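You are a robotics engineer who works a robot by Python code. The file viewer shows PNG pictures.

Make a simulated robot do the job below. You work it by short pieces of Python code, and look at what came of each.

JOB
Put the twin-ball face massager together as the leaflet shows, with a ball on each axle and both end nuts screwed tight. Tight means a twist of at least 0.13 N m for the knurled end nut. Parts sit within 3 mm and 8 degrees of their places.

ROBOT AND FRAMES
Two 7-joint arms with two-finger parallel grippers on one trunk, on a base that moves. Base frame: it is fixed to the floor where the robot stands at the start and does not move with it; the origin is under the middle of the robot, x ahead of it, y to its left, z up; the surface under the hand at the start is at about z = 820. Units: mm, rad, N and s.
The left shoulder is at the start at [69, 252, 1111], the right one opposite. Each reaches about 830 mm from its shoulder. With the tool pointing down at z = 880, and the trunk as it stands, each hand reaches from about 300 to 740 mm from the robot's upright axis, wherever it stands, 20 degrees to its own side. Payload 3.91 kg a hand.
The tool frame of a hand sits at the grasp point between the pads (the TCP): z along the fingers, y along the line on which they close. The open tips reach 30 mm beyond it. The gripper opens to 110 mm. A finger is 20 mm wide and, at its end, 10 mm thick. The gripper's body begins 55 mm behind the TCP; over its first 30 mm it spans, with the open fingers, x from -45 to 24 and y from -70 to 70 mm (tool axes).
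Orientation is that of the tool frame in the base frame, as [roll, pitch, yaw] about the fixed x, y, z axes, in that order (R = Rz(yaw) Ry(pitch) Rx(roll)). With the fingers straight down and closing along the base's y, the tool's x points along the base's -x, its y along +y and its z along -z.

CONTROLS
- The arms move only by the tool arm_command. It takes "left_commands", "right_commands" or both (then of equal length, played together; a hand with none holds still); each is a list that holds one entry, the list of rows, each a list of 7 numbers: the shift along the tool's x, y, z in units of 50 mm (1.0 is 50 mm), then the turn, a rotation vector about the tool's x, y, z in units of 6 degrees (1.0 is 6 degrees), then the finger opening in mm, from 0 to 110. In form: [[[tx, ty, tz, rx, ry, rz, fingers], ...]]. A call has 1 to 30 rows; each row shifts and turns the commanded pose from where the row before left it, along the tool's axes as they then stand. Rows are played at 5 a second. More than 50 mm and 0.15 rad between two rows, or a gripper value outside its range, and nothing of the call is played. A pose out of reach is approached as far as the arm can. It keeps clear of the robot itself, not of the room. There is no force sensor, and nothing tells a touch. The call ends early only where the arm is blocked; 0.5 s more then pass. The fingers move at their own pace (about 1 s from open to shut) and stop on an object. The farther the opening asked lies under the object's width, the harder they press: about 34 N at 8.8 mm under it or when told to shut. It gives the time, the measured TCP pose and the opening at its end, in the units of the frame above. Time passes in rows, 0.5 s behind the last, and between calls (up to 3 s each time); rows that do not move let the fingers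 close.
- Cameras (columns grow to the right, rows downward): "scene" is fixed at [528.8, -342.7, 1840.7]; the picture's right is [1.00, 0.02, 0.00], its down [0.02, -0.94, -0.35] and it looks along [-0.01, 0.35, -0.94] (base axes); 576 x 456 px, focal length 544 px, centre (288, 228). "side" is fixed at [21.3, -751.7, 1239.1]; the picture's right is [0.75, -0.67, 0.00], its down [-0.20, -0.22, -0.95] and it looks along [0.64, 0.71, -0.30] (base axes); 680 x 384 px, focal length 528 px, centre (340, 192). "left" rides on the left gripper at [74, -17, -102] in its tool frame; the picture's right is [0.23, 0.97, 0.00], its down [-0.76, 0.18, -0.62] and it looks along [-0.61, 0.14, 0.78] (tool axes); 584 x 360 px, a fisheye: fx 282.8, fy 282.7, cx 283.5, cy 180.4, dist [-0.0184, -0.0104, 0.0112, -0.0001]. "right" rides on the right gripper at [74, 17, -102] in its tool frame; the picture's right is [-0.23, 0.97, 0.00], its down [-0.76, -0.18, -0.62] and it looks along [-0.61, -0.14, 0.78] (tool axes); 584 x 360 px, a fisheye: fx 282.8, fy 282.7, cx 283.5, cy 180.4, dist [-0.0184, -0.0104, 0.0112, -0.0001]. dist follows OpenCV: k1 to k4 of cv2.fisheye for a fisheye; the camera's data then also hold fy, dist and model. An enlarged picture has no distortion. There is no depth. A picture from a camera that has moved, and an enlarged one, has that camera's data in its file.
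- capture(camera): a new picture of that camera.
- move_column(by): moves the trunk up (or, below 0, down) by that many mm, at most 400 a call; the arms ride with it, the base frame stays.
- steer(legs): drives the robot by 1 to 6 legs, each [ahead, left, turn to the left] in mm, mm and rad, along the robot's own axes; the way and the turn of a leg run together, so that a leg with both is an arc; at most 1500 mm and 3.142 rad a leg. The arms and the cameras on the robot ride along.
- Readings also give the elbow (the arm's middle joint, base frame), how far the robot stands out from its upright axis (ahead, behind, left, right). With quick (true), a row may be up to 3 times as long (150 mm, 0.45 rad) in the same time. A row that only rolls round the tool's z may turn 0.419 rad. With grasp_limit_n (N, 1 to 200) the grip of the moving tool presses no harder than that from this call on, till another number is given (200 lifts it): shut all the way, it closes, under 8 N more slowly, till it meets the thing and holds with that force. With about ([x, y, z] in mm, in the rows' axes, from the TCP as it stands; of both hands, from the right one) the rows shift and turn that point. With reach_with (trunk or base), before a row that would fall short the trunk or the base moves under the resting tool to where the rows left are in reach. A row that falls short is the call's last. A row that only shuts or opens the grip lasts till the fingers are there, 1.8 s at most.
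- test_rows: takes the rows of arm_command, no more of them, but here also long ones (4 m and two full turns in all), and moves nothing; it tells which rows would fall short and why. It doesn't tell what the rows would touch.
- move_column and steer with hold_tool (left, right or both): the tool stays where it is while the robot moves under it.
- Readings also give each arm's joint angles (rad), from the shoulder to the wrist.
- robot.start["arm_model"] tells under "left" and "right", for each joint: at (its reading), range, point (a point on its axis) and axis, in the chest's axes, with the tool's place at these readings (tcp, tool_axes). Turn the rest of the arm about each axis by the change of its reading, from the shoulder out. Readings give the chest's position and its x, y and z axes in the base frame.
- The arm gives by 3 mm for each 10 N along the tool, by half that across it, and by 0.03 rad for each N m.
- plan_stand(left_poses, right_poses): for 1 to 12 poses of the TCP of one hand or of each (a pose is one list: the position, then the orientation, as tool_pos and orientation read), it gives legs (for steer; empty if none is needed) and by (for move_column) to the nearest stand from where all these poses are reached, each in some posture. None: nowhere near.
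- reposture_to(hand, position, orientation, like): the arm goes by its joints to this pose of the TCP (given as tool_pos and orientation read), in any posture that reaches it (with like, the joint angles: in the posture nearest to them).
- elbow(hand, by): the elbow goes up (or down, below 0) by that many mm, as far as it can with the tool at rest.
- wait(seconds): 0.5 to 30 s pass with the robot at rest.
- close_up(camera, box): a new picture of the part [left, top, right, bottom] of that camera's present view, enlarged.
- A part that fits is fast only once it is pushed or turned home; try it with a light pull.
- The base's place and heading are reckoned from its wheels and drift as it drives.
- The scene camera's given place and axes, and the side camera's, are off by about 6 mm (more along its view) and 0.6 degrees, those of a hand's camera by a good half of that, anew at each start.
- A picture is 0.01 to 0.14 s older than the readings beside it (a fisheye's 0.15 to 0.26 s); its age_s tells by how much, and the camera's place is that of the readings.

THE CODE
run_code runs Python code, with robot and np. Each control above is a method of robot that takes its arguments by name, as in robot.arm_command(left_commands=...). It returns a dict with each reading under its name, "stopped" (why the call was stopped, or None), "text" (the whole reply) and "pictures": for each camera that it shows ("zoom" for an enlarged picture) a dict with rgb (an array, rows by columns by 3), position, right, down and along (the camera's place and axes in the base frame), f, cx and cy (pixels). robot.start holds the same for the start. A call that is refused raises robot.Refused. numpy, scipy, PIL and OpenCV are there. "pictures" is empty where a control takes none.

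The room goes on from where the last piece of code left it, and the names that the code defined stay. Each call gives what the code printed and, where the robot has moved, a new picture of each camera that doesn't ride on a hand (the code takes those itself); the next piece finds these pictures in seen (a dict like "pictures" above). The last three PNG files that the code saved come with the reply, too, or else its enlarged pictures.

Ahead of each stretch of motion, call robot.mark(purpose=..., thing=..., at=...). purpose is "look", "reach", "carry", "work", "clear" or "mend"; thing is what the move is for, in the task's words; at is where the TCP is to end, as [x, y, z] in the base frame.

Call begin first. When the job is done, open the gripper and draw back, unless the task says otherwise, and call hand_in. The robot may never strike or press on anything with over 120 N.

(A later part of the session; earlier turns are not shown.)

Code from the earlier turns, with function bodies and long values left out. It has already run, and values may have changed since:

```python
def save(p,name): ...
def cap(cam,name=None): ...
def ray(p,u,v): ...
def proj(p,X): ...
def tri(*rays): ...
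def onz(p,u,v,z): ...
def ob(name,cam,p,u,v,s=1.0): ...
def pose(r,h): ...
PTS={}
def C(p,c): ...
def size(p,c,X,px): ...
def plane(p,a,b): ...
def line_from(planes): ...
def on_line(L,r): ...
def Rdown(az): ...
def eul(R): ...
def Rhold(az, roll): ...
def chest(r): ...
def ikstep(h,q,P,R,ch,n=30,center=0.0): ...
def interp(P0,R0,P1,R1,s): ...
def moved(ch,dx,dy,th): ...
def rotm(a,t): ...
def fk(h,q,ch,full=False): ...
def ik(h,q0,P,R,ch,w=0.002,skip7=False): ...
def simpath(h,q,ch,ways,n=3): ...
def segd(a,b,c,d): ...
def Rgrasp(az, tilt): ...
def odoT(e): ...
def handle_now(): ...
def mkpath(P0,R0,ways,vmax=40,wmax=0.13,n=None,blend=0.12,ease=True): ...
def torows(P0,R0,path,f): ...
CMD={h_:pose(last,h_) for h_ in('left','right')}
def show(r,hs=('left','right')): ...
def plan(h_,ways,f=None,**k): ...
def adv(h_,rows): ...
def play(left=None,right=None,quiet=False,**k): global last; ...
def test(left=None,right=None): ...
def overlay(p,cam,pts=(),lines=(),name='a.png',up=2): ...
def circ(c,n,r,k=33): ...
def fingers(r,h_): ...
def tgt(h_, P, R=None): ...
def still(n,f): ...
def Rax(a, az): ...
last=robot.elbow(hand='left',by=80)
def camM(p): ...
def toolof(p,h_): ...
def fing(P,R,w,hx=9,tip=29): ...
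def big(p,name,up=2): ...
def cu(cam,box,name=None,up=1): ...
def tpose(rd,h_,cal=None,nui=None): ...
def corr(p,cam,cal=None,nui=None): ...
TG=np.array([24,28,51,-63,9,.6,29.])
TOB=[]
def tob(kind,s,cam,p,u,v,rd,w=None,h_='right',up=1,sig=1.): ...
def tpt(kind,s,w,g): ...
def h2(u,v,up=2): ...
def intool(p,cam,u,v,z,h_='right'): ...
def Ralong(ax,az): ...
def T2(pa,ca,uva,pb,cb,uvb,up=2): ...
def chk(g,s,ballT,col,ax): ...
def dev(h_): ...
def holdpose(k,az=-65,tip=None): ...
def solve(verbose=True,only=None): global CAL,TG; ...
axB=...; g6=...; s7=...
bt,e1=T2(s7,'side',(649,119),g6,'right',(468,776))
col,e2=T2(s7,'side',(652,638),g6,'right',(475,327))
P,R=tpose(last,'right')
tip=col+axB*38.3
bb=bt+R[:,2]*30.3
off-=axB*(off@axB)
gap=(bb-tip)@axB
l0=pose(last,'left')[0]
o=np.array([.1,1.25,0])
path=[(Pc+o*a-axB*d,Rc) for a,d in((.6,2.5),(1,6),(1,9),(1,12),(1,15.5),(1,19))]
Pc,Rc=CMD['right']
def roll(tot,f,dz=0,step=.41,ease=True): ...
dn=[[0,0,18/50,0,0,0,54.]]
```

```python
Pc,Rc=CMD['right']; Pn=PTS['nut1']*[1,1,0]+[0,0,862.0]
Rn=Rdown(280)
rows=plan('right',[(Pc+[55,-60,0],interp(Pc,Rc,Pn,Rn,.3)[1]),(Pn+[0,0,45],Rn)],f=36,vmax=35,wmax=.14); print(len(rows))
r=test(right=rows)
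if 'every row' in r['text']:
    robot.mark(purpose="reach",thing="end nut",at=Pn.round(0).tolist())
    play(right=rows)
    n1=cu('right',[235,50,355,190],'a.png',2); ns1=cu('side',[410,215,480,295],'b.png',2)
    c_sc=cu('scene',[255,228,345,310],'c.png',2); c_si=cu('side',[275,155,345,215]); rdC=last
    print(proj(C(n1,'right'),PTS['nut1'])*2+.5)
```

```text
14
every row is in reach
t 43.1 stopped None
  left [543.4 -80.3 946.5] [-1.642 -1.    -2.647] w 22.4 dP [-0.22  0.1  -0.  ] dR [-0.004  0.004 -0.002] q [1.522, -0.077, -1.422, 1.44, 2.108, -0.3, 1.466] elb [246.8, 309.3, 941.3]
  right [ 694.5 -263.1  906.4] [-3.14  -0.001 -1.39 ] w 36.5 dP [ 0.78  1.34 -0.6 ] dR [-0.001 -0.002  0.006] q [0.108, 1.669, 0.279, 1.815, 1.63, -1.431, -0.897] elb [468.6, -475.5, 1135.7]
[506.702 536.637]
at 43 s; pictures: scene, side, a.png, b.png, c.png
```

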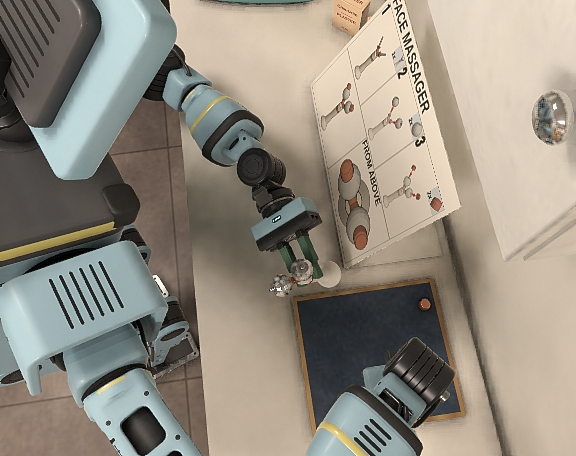

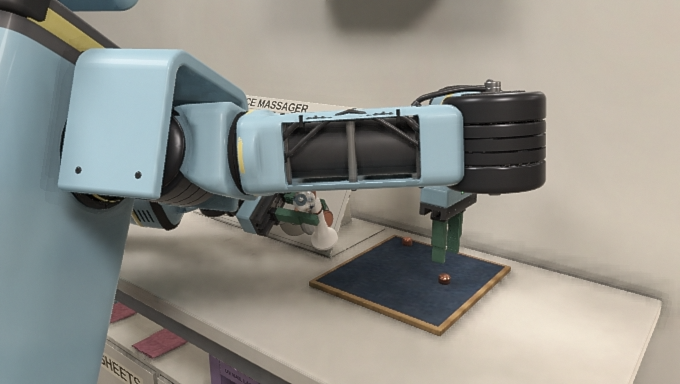

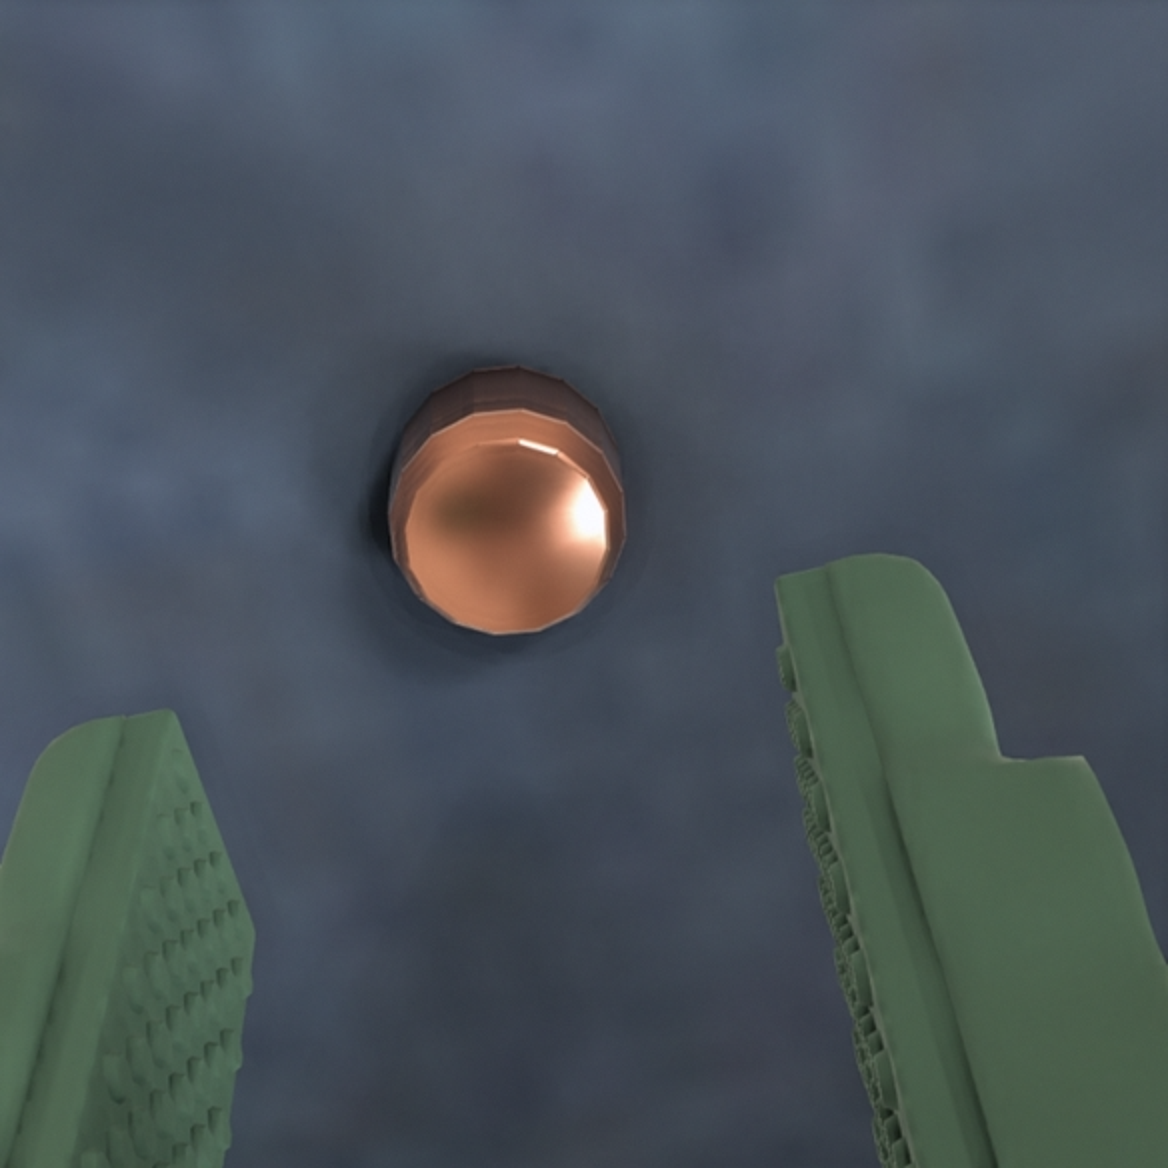

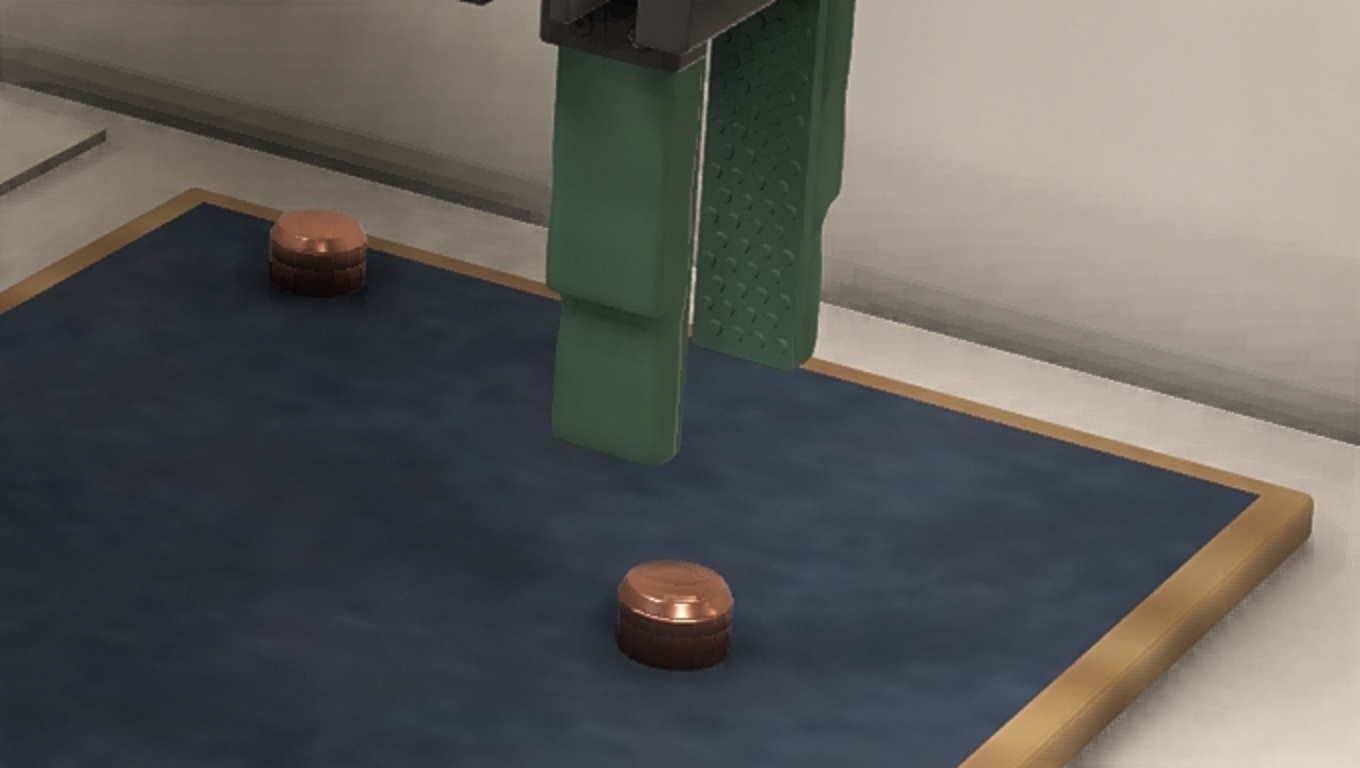

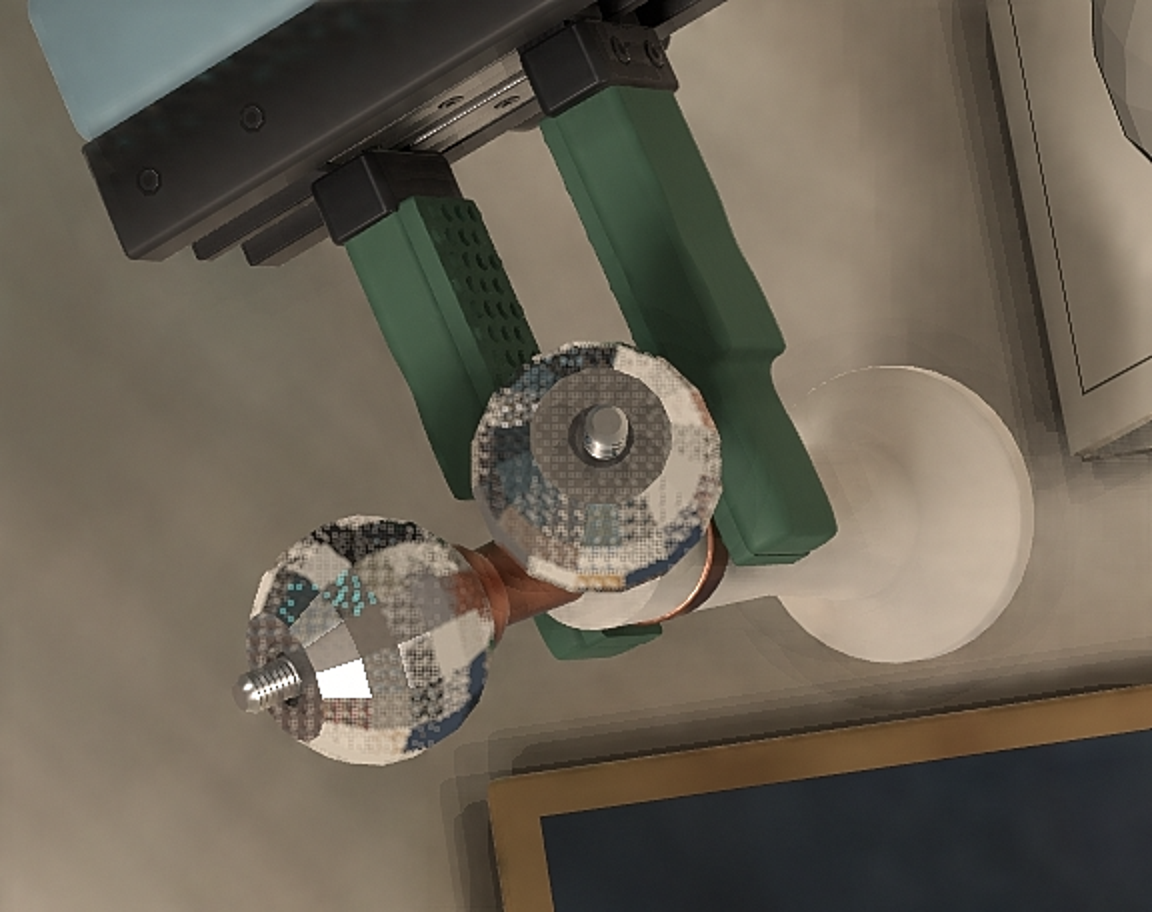

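```python
ob('nut1','right',n1,*h2(506,537),1.2)
Pn=PTS['nut1']*[1,1,0]+[-.2,-.4,862.2]
play(right=plan('right',[(Pn,Rn)],f=32,vmax=18))
n2=cu('right',[235,90,355,210],'a.png',2); ns2=cu('side',[410,225,480,295],'b.png',2); rdN=last
```

```text
t 44.3 stopped None
  left [543.4 -80.3 946.6] [-1.642 -1.    -2.647] w 22.4 dP [-0.22  0.1   0.1 ] dR [-0.004  0.004 -0.002] q [1.522, -0.077, -1.422, 1.44, 2.108, -0.3, 1.466] elb [246.8, 309.3, 941.3]
  right [ 695.4 -263.5  861.3] [-3.141 -0.001 -1.394] w 36.5 dP [ 1.88  1.34 -0.9 ] dR [-0.001 -0.001  0.002] q [-0.03, 1.721, 0.25, 1.796, 1.635, -1.262, -0.897] elb [481.5, -464.5, 1146.8]
at 44 s; pictures: scene, side, a.png, b.png
```

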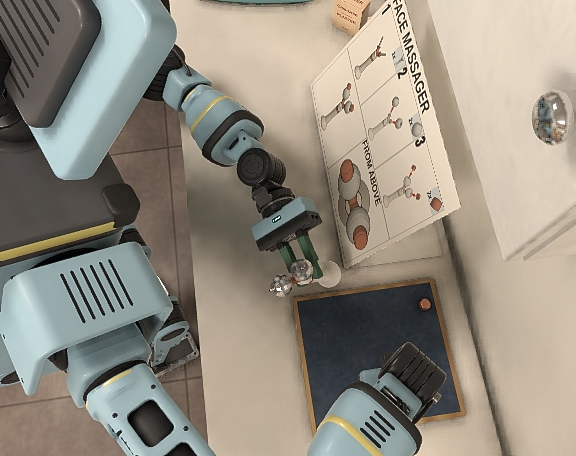

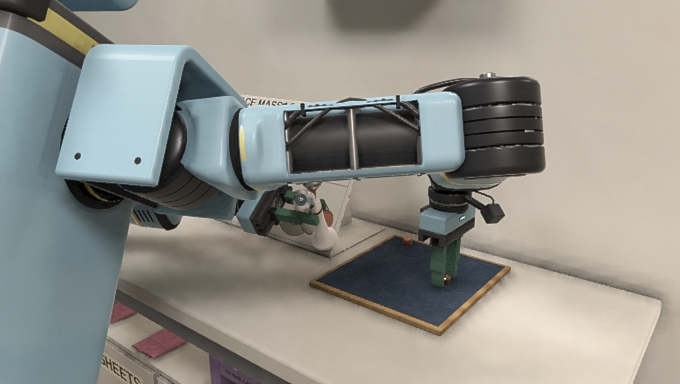

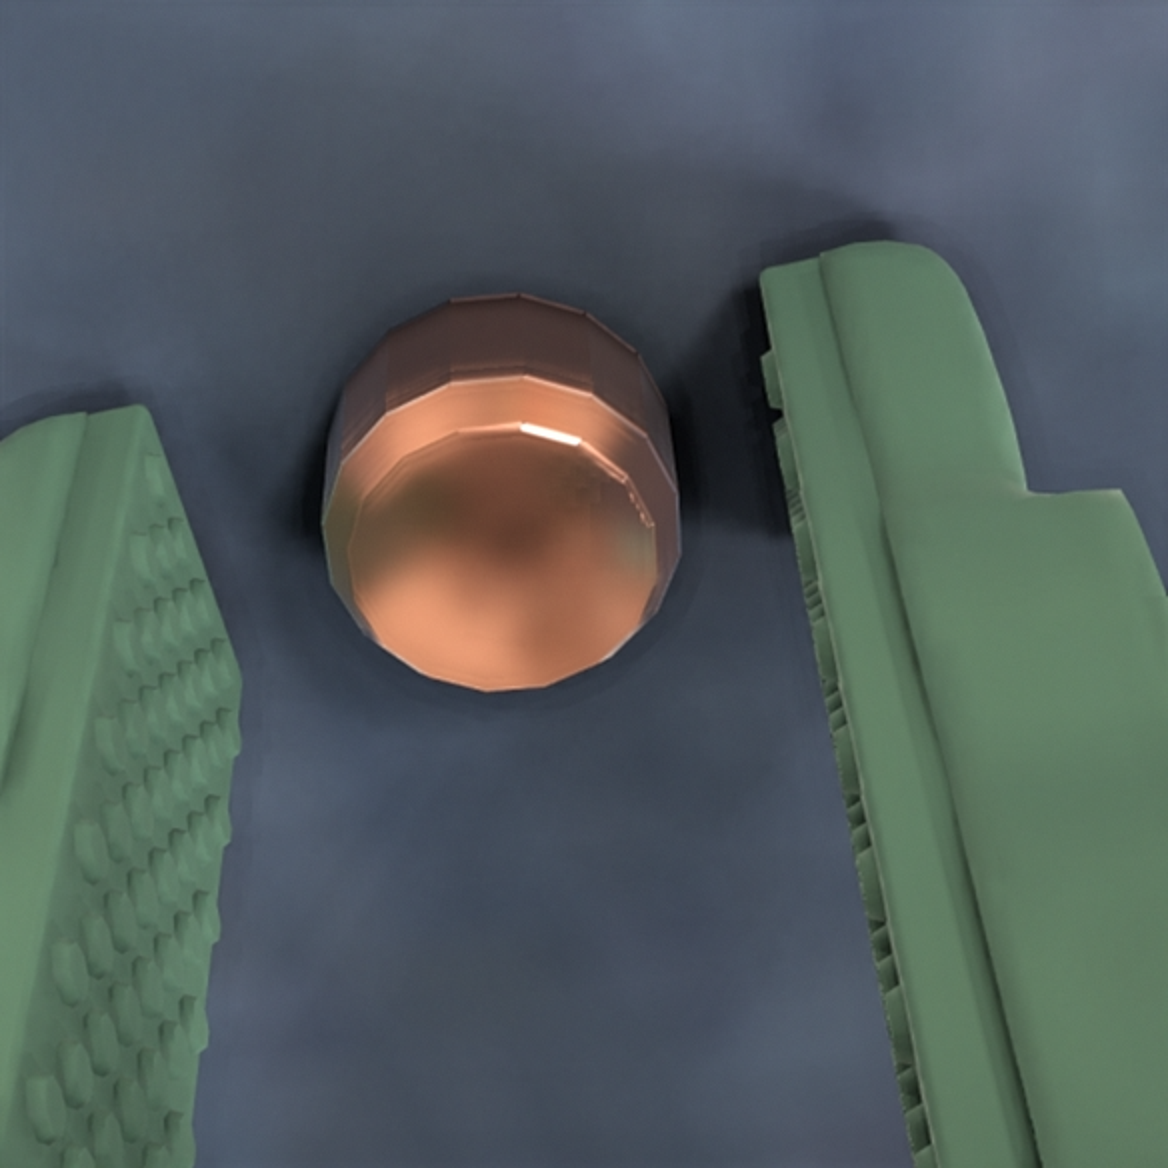

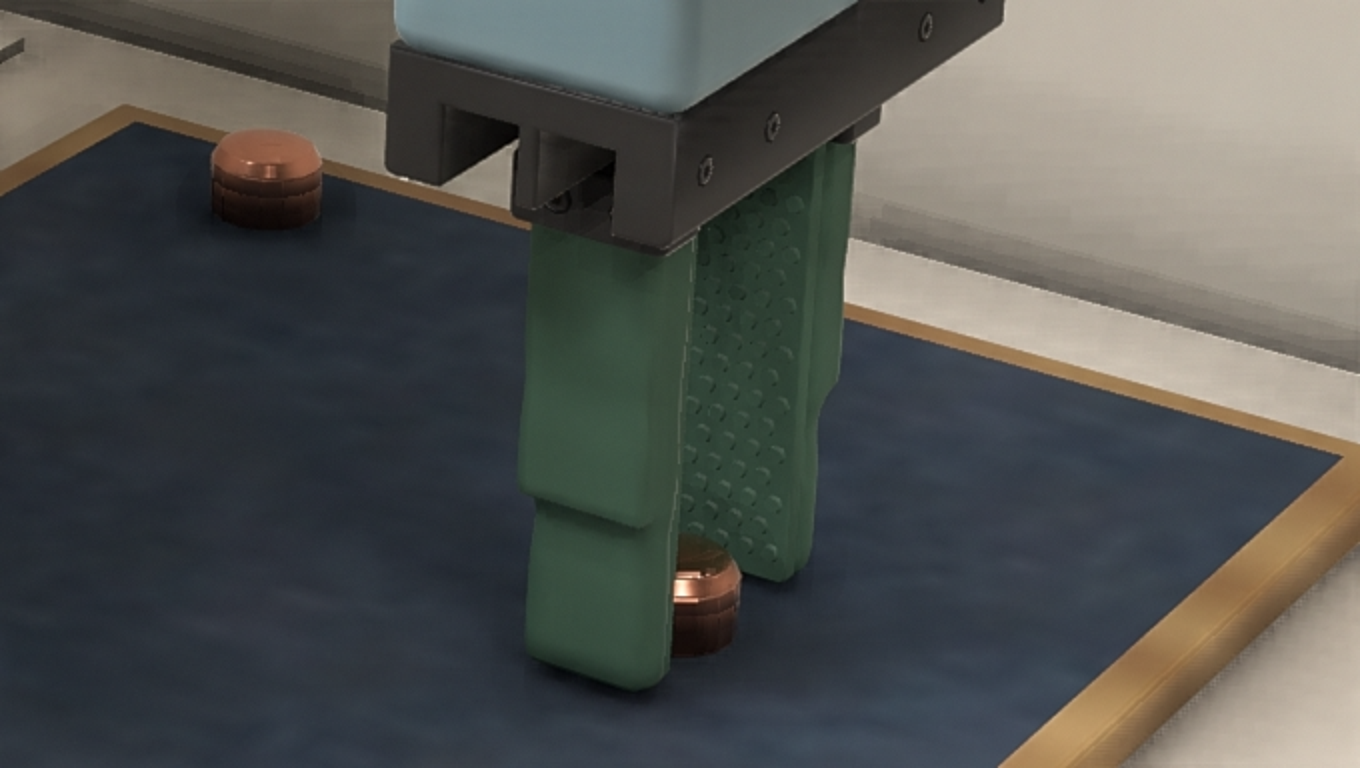

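```python
ob('nut1','right',n2,*h2(503,556),1.0)
for k,s,uv in(('so',1,(706,170)),('si',1,(773,126)),('si',-1,(926,26))): tob(k,s,'side',ns2,*uv,rdN,32,up=2,sig=.7)
tob('fn',-1,'right',n2,146,405,rdN,32,up=2,sig=2);tob('ff',-1,'right',n2,242,675,rdN,32,up=2,sig=3);tob('fn',1,'right',n2,760,272,rdN,32,up=2,sig=2)
tob('fn',-1,'side',ns2,792,580,rdN,32,up=2,sig=1.5)
ob('nut1','side',ns1,*h2(676,580),1)
solve(only=['nut1','nut2'])
P,R=tpose(last,'right'); e=R.T@(PTS['nut1']-P); print('in tool',e,'true-cmd',P-CMD['right'][0],'tray z',PTS['T1'][2])
nt=PTS['nut1']
overlay(n2,'right',[nt],[circ(nt,[0,0,1],8.7),circ(nt-[0,0,2.3],[0,0,1],10.3),circ(nt-[0,0,12.7],[0,0,1],10.3)]+fing(P,R,32+2*TG[5],TG[4],TG[6]),'a.png')
overlay(ns2,'side',[nt],[circ(nt,[0,0,1],8.7),circ(nt-[0,0,2.3],[0,0,1],10.3),circ(nt-[0,0,12.7],[0,0,1],10.3)]+fing(P,R,32+2*TG[5],TG[4],TG[6]),'b.png')
```

```text
nut1 [ 694.14 -264.5   842.23] [('sc', [0.6, 0.7]), ('si', [0.9, 0.6]), ('ri', [0.3, 0.1]), ('le', [-0.5, 1.7]), ('ri', [0.0, 0.0]), ('le', [0.0, -0.4]), ('ri', [-0.2, -0.2]), ('ri', [0.6, 0.7]), ('si', [0.2, 1.2])]
nut2 [ 770.58 -113.87  842.27] [('sc', [0.4, -0.1]), ('si', [-0.4, 0.6]), ('ri', [-0.5, 0.2])]
right cal [-1.646  0.392 -0.863] [-0.227  0.077  0.136] TG [ 23.174  25.225  46.001 -65.148   9.598   0.979  28.62 ] cost 64.0592093665662
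in tool [ 0.501  1.07  19.649] true-cmd [ 1.553  1.031 -0.317] tray z 829.905454630028
at 44 s; pictures: a.png, b.png
```

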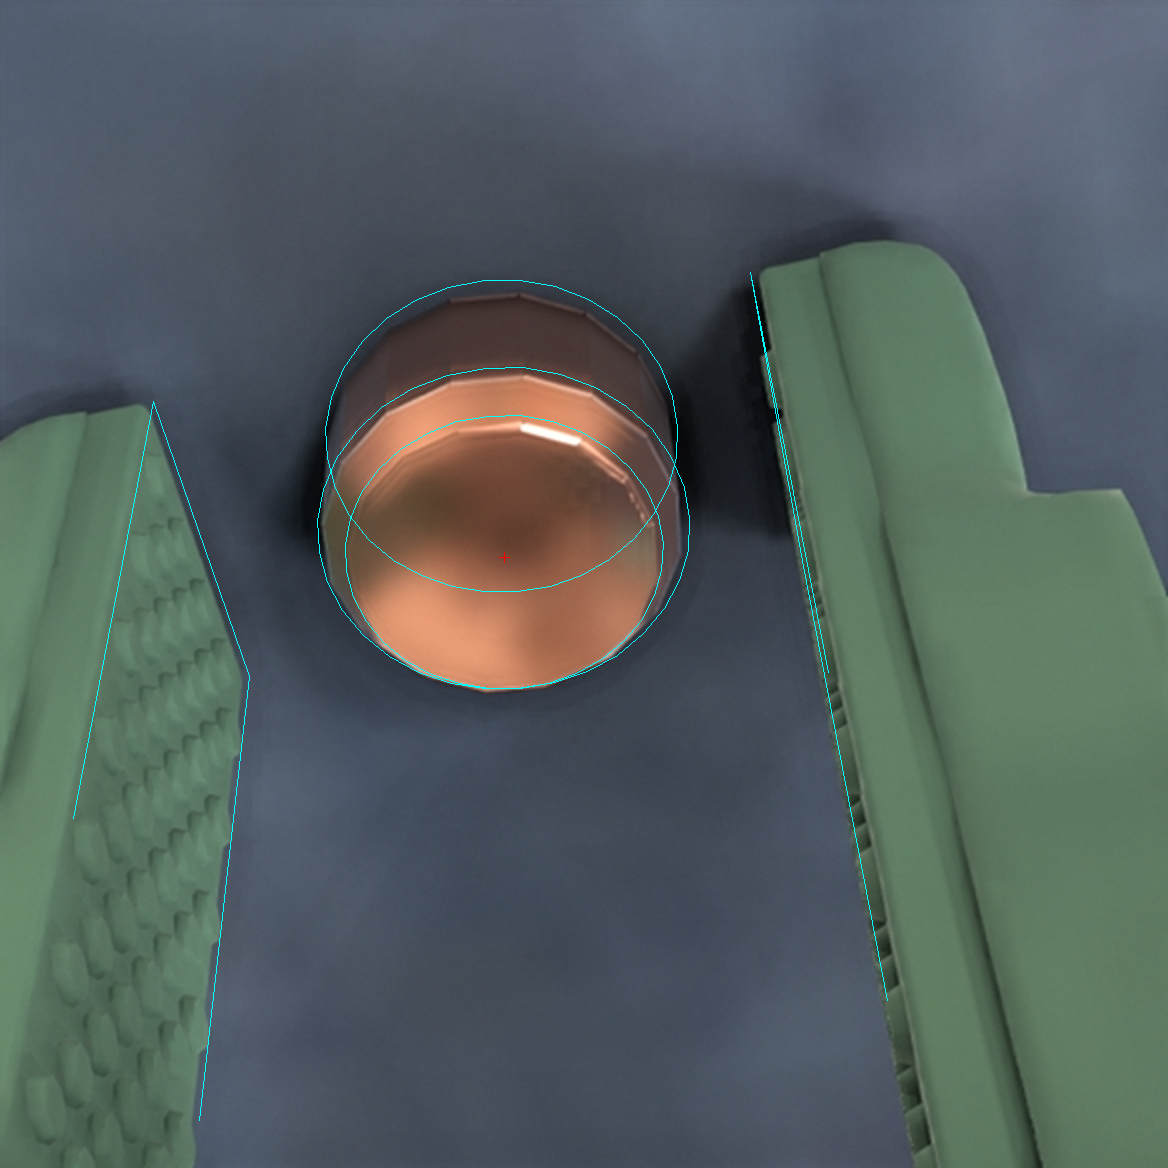

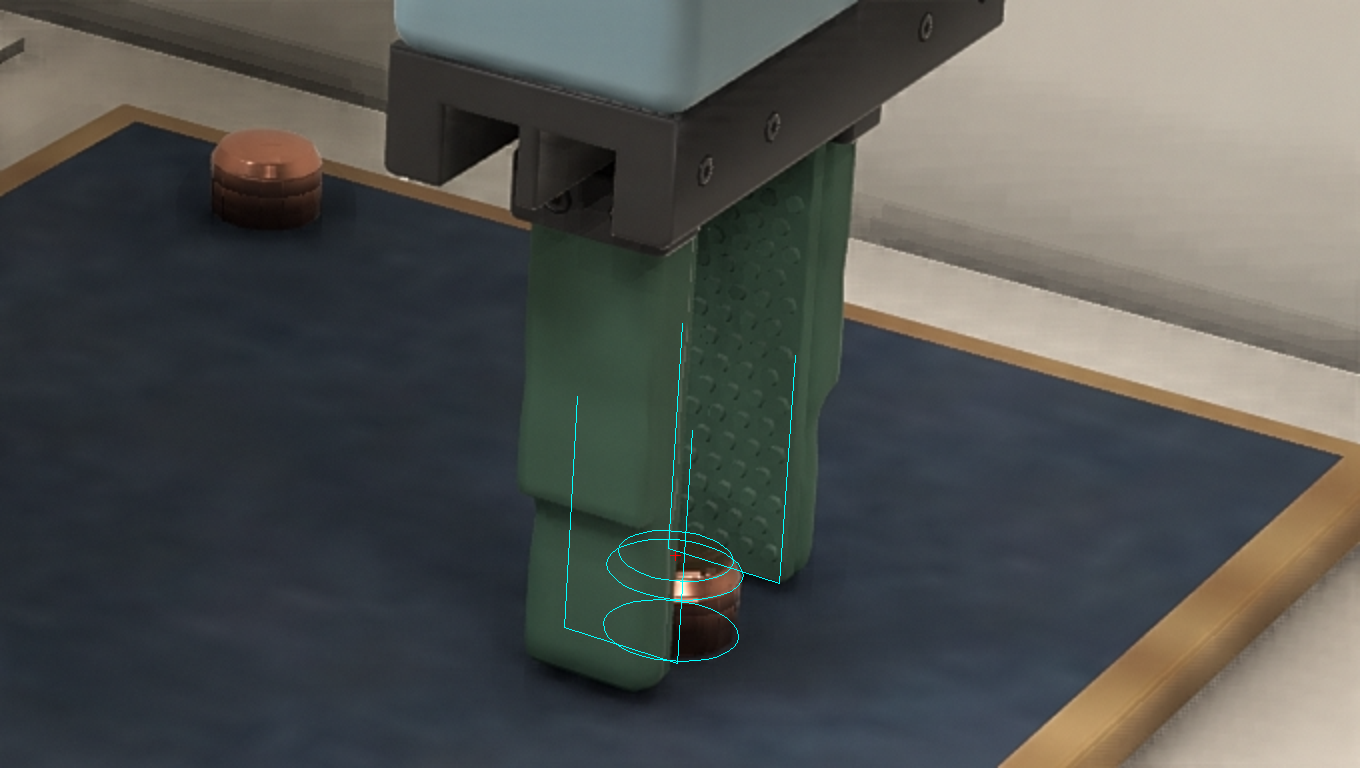

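```python
TOB=TOB[:-4]; solve(only=['nut1'])
P,R=tpose(last,'right'); e=R.T@(PTS['nut1']-P); print('in tool',e)
Pc,Rc=CMD['right']
play(right=torows(Pc,Rc,[(Pc+Rc@[e[0],e[1],0],Rc)],32.)+still(1,32)+still(1,0)+still(1,0),grasp_limit_n=20)
n3=cu('right',[235,90,355,210],'a.png',2); ns3=cu('side',[410,225,480,295],'b.png',2)
```

```text
nut1 [ 694.02 -264.44  842.46] [('sc', [0.4, 0.5]), ('si', [0.5, 0.3]), ('ri', [0.4, 0.1]), ('le', [-0.5, 1.7]), ('ri', [0.1, -0.1]), ('le', [0.2, -0.5]), ('ri', [-0.1, -0.1]), ('ri', [0.3, 0.3]), ('si', [-0.2, 0.9])]
right cal [-1.666  0.234 -0.801] [-0.269  0.069  0.15 ] TG [ 23.319  25.192  45.936 -65.1     9.578   0.778  28.714] cost 44.58087583304948
in tool [ 0.774  1.064 19.398]
t 45.9 stopped None
  left [543.3 -80.4 946.5] [-1.642 -1.    -2.647] w 22.4 dP [-0.32  0.   -0.  ] dR [-0.004  0.004 -0.002] q [1.522, -0.077, -1.422, 1.44, 2.108, -0.3, 1.466] elb [246.8, 309.3, 941.3]
  right [ 692.8 -265.5  863. ] [ 3.138 -0.001 -1.393] w 18.9 dP [0.19 0.28 0.8 ] dR [-0.002  0.003  0.003] q [-0.019, 1.71, 0.246, 1.801, 1.628, -1.271, -0.897] elb [480.1, -468.4, 1142.5]
at 46 s; pictures: scene, side, a.png, b.png
```

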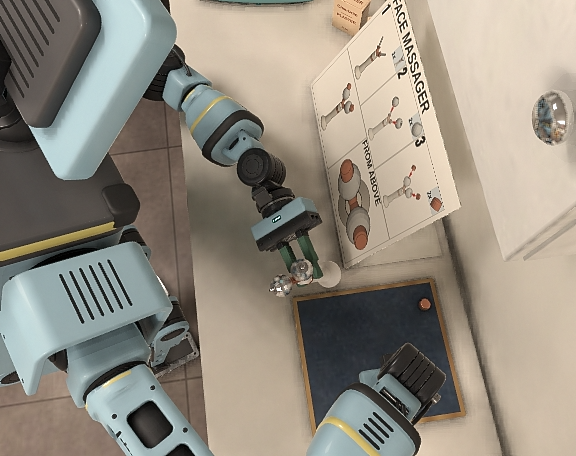

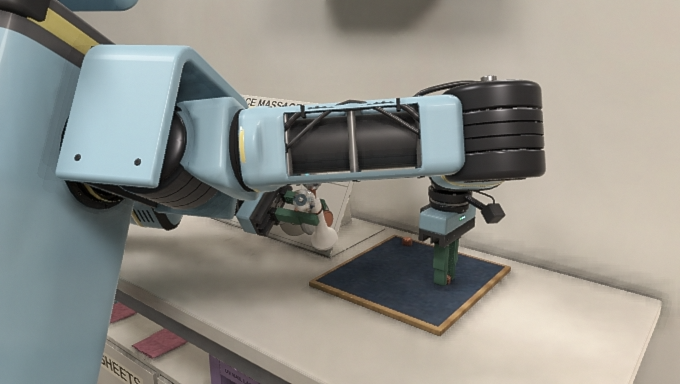

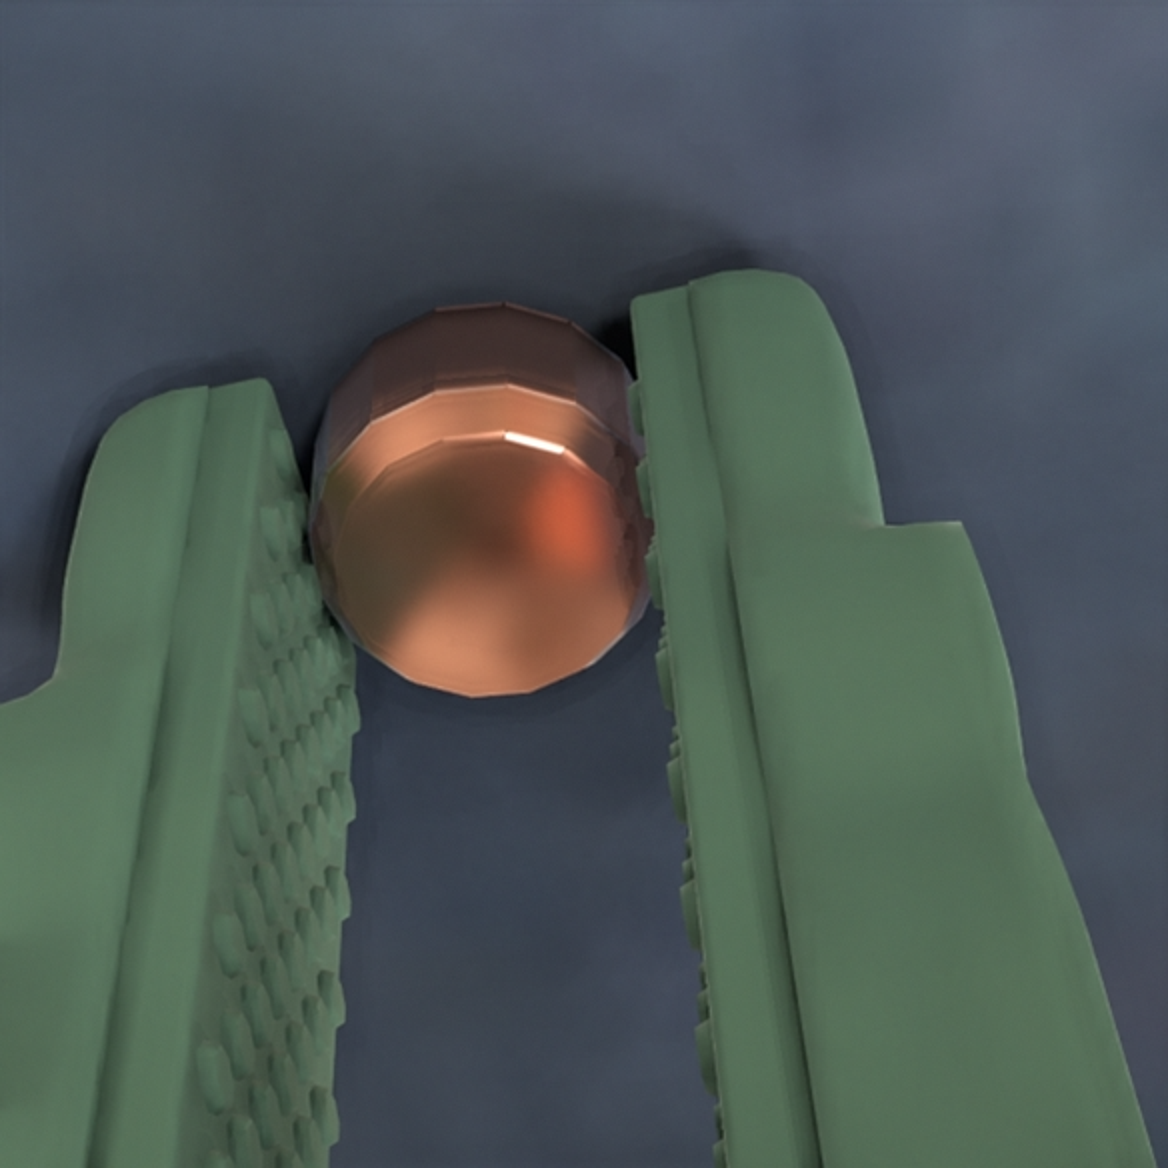

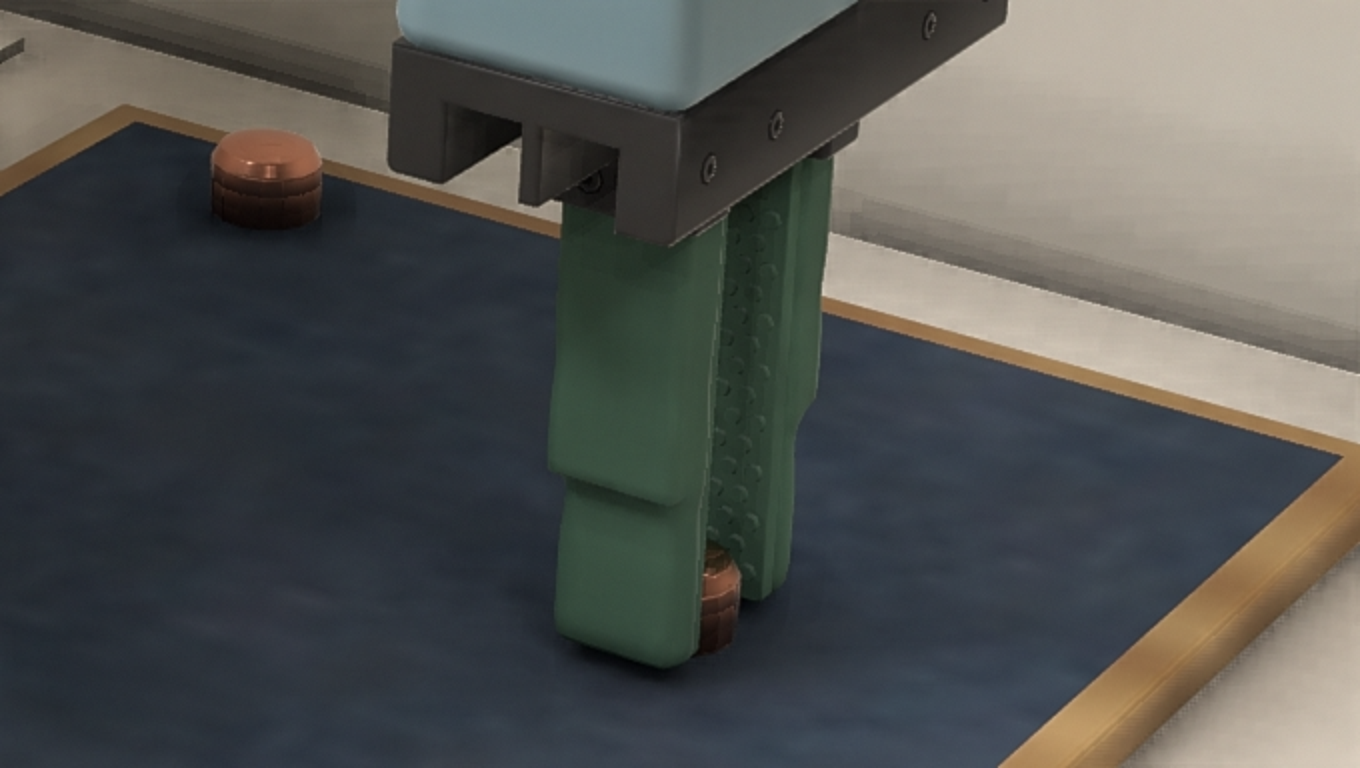

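```python
print(intool(n3,'right',*h2(486,564),19.9))
NB=31.9
tipB=PTS['B2tip']+[.28,.1,0]
Rr=Ralong(axB,52); Ph=tipB+axB*28-Rr@[0,0,NB]+[.4,.2,0]
Pc,Rc=CMD['right']
ways=[(Pc+[-3,2,45],interp(Pc,Rc,Pc,Rr,.08)[1]),([630,-195,1055],interp(Pc,Rc,Pc,Rr,.55)[1]),(Ph,Rr)]
rows=plan('right',ways,f=0,vmax=35,wmax=.14,blend=.15); print(len(rows),Ph)
r=test(right=rows)
if 'every row' in r['text']:
    robot.mark(purpose="carry",thing="end nut",at=(Ph-axB*30).round(0).tolist())
    play(right=rows)
    n4=cu('right',[235,70,355,190],'a.png',2); ns4=cu('side',[280,125,350,195],'b.png',2)
```

```text
[ 0.227 -0.047 19.9  ]
18 [ 541.43  -102.586 1089.486]
every row is in reach
t 49.9 stopped None
  left [543.3 -80.4 946.5] [-1.642 -1.    -2.647] w 22.4 dP [-0.32  0.   -0.  ] dR [-0.004  0.004 -0.002] q [1.529, -0.075, -1.426, 1.443, 2.107, -0.295, 1.473] elb [247.2, 308.7, 940.1]
  right [ 541.7 -101.3 1090.4] [-3.136  0.012  0.908] w 18.9 dP [0.27 1.29 0.91] dR [0.005 0.002 0.   ] q [0.115, 2.091, 0.766, 2.161, 2.149, -1.557, -2.595] elb [482.4, -403.8, 1268.3]
at 50 s; pictures: scene, side, a.png, b.png
```

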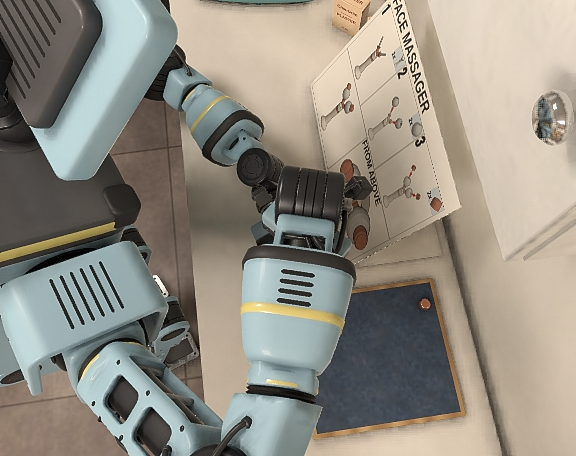

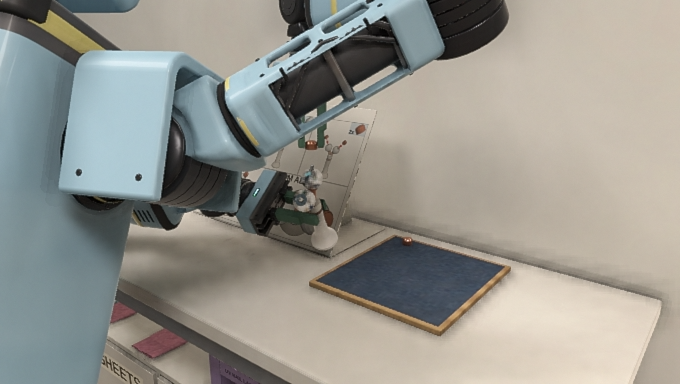

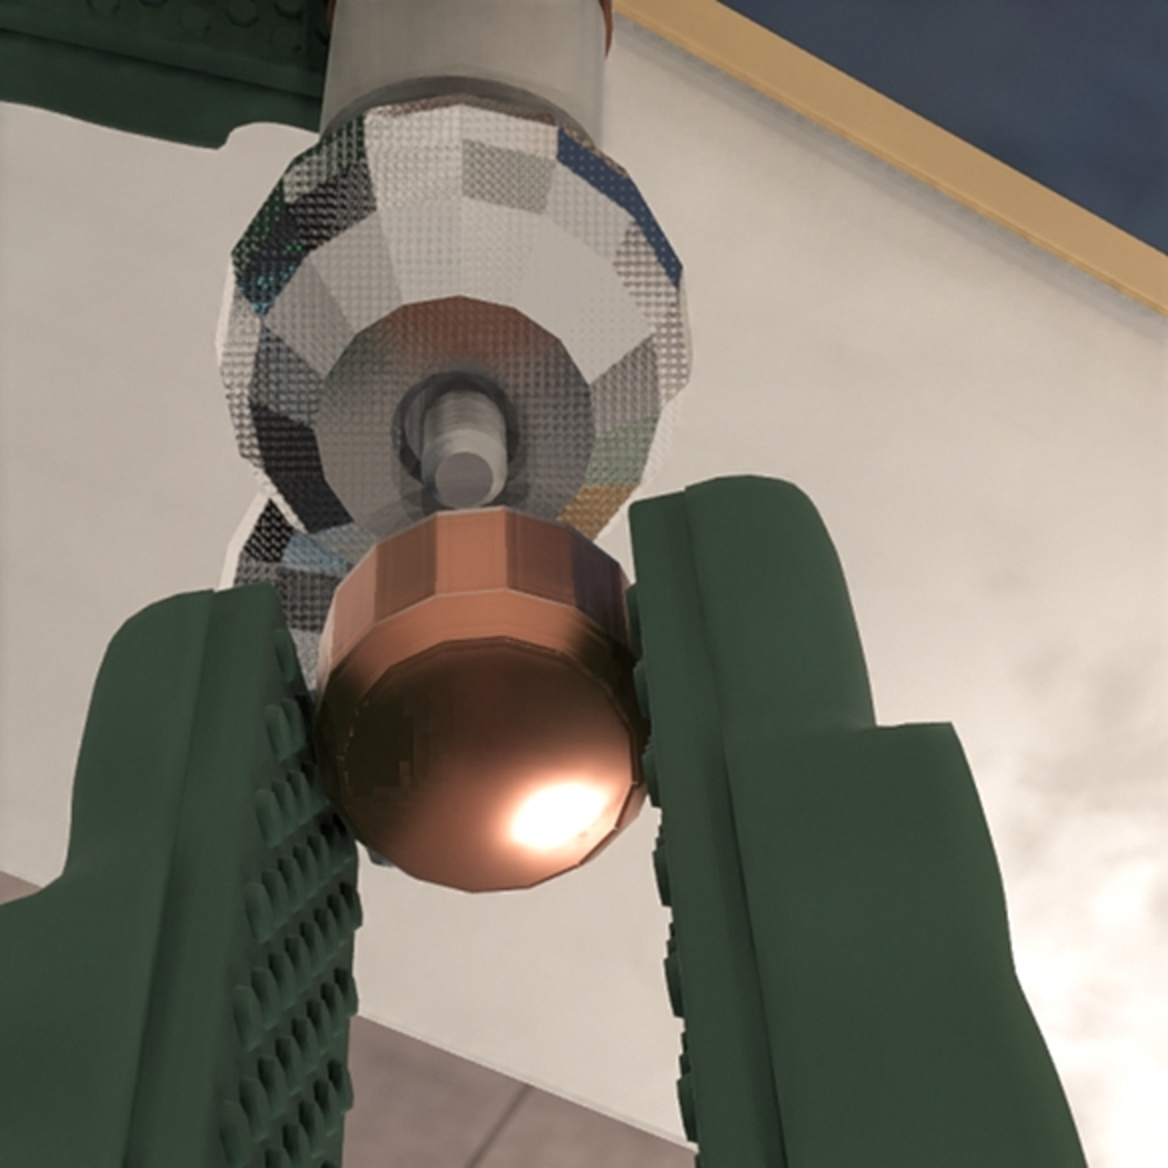

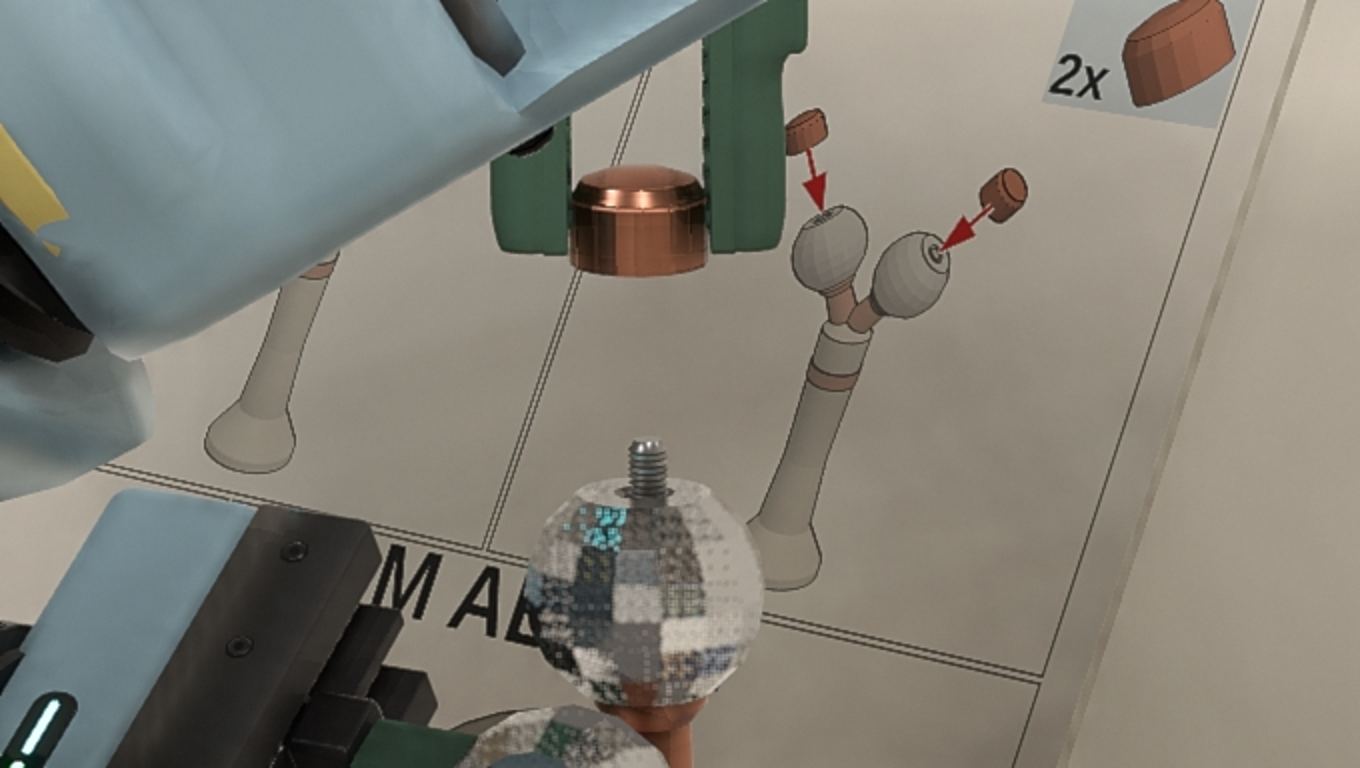

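```python
nt,e1=T2(ns4,'side',(638,178),n4,'right',(487,766)); tip,e2=T2(ns4,'side',(646,441),n4,'right',(464,479))
P,R=tpose(last,'right')
print('nut top',nt,e1,'in tool',R.T@(nt-P)); print('tip',tip,e2,tipB)
nb=nt+R[:,2]*12; off=tip-nb; gap=-off@axB; off-=axB*(off@axB); print('offset',off,'gap',gap,'tool z vs axle',np.degrees(np.cross(-R[:,2],axB)))
overlay(n4,'right',[nt,tip],[circ(nt,R[:,2],8.4),circ(nb,R[:,2],10),circ(tip,axB,2),np.array([tip-axB*8,tip+axB*gap])],'a.png')
overlay(ns4,'side',[nt,tip,nb],[circ(nt,R[:,2],8.4),circ(nb,R[:,2],10),np.array([tip-axB*38,tip+axB*gap])],'b.png')
Pc,Rc=CMD['right']
_=test(right=plan('right',[(Pc+off-axB*(gap),Rc)],vmax=10)+roll(5.4,0,dz=1))
```

```text
nut top [ 540.687 -102.082 1068.796] [0.07, 0.07] in tool [-0.98  -0.197 21.619]
tip [ 539.474 -102.695 1029.831] [1.21, 1.21] [ 540.433 -103.455 1029.593]
offset [-0.802 -0.239  0.011] gap 26.97945374826361 tool z vs axle [-0.295 -0.104  0.004]
every row is in reach
at 50 s; pictures: scene, side, a.png, b.png
```

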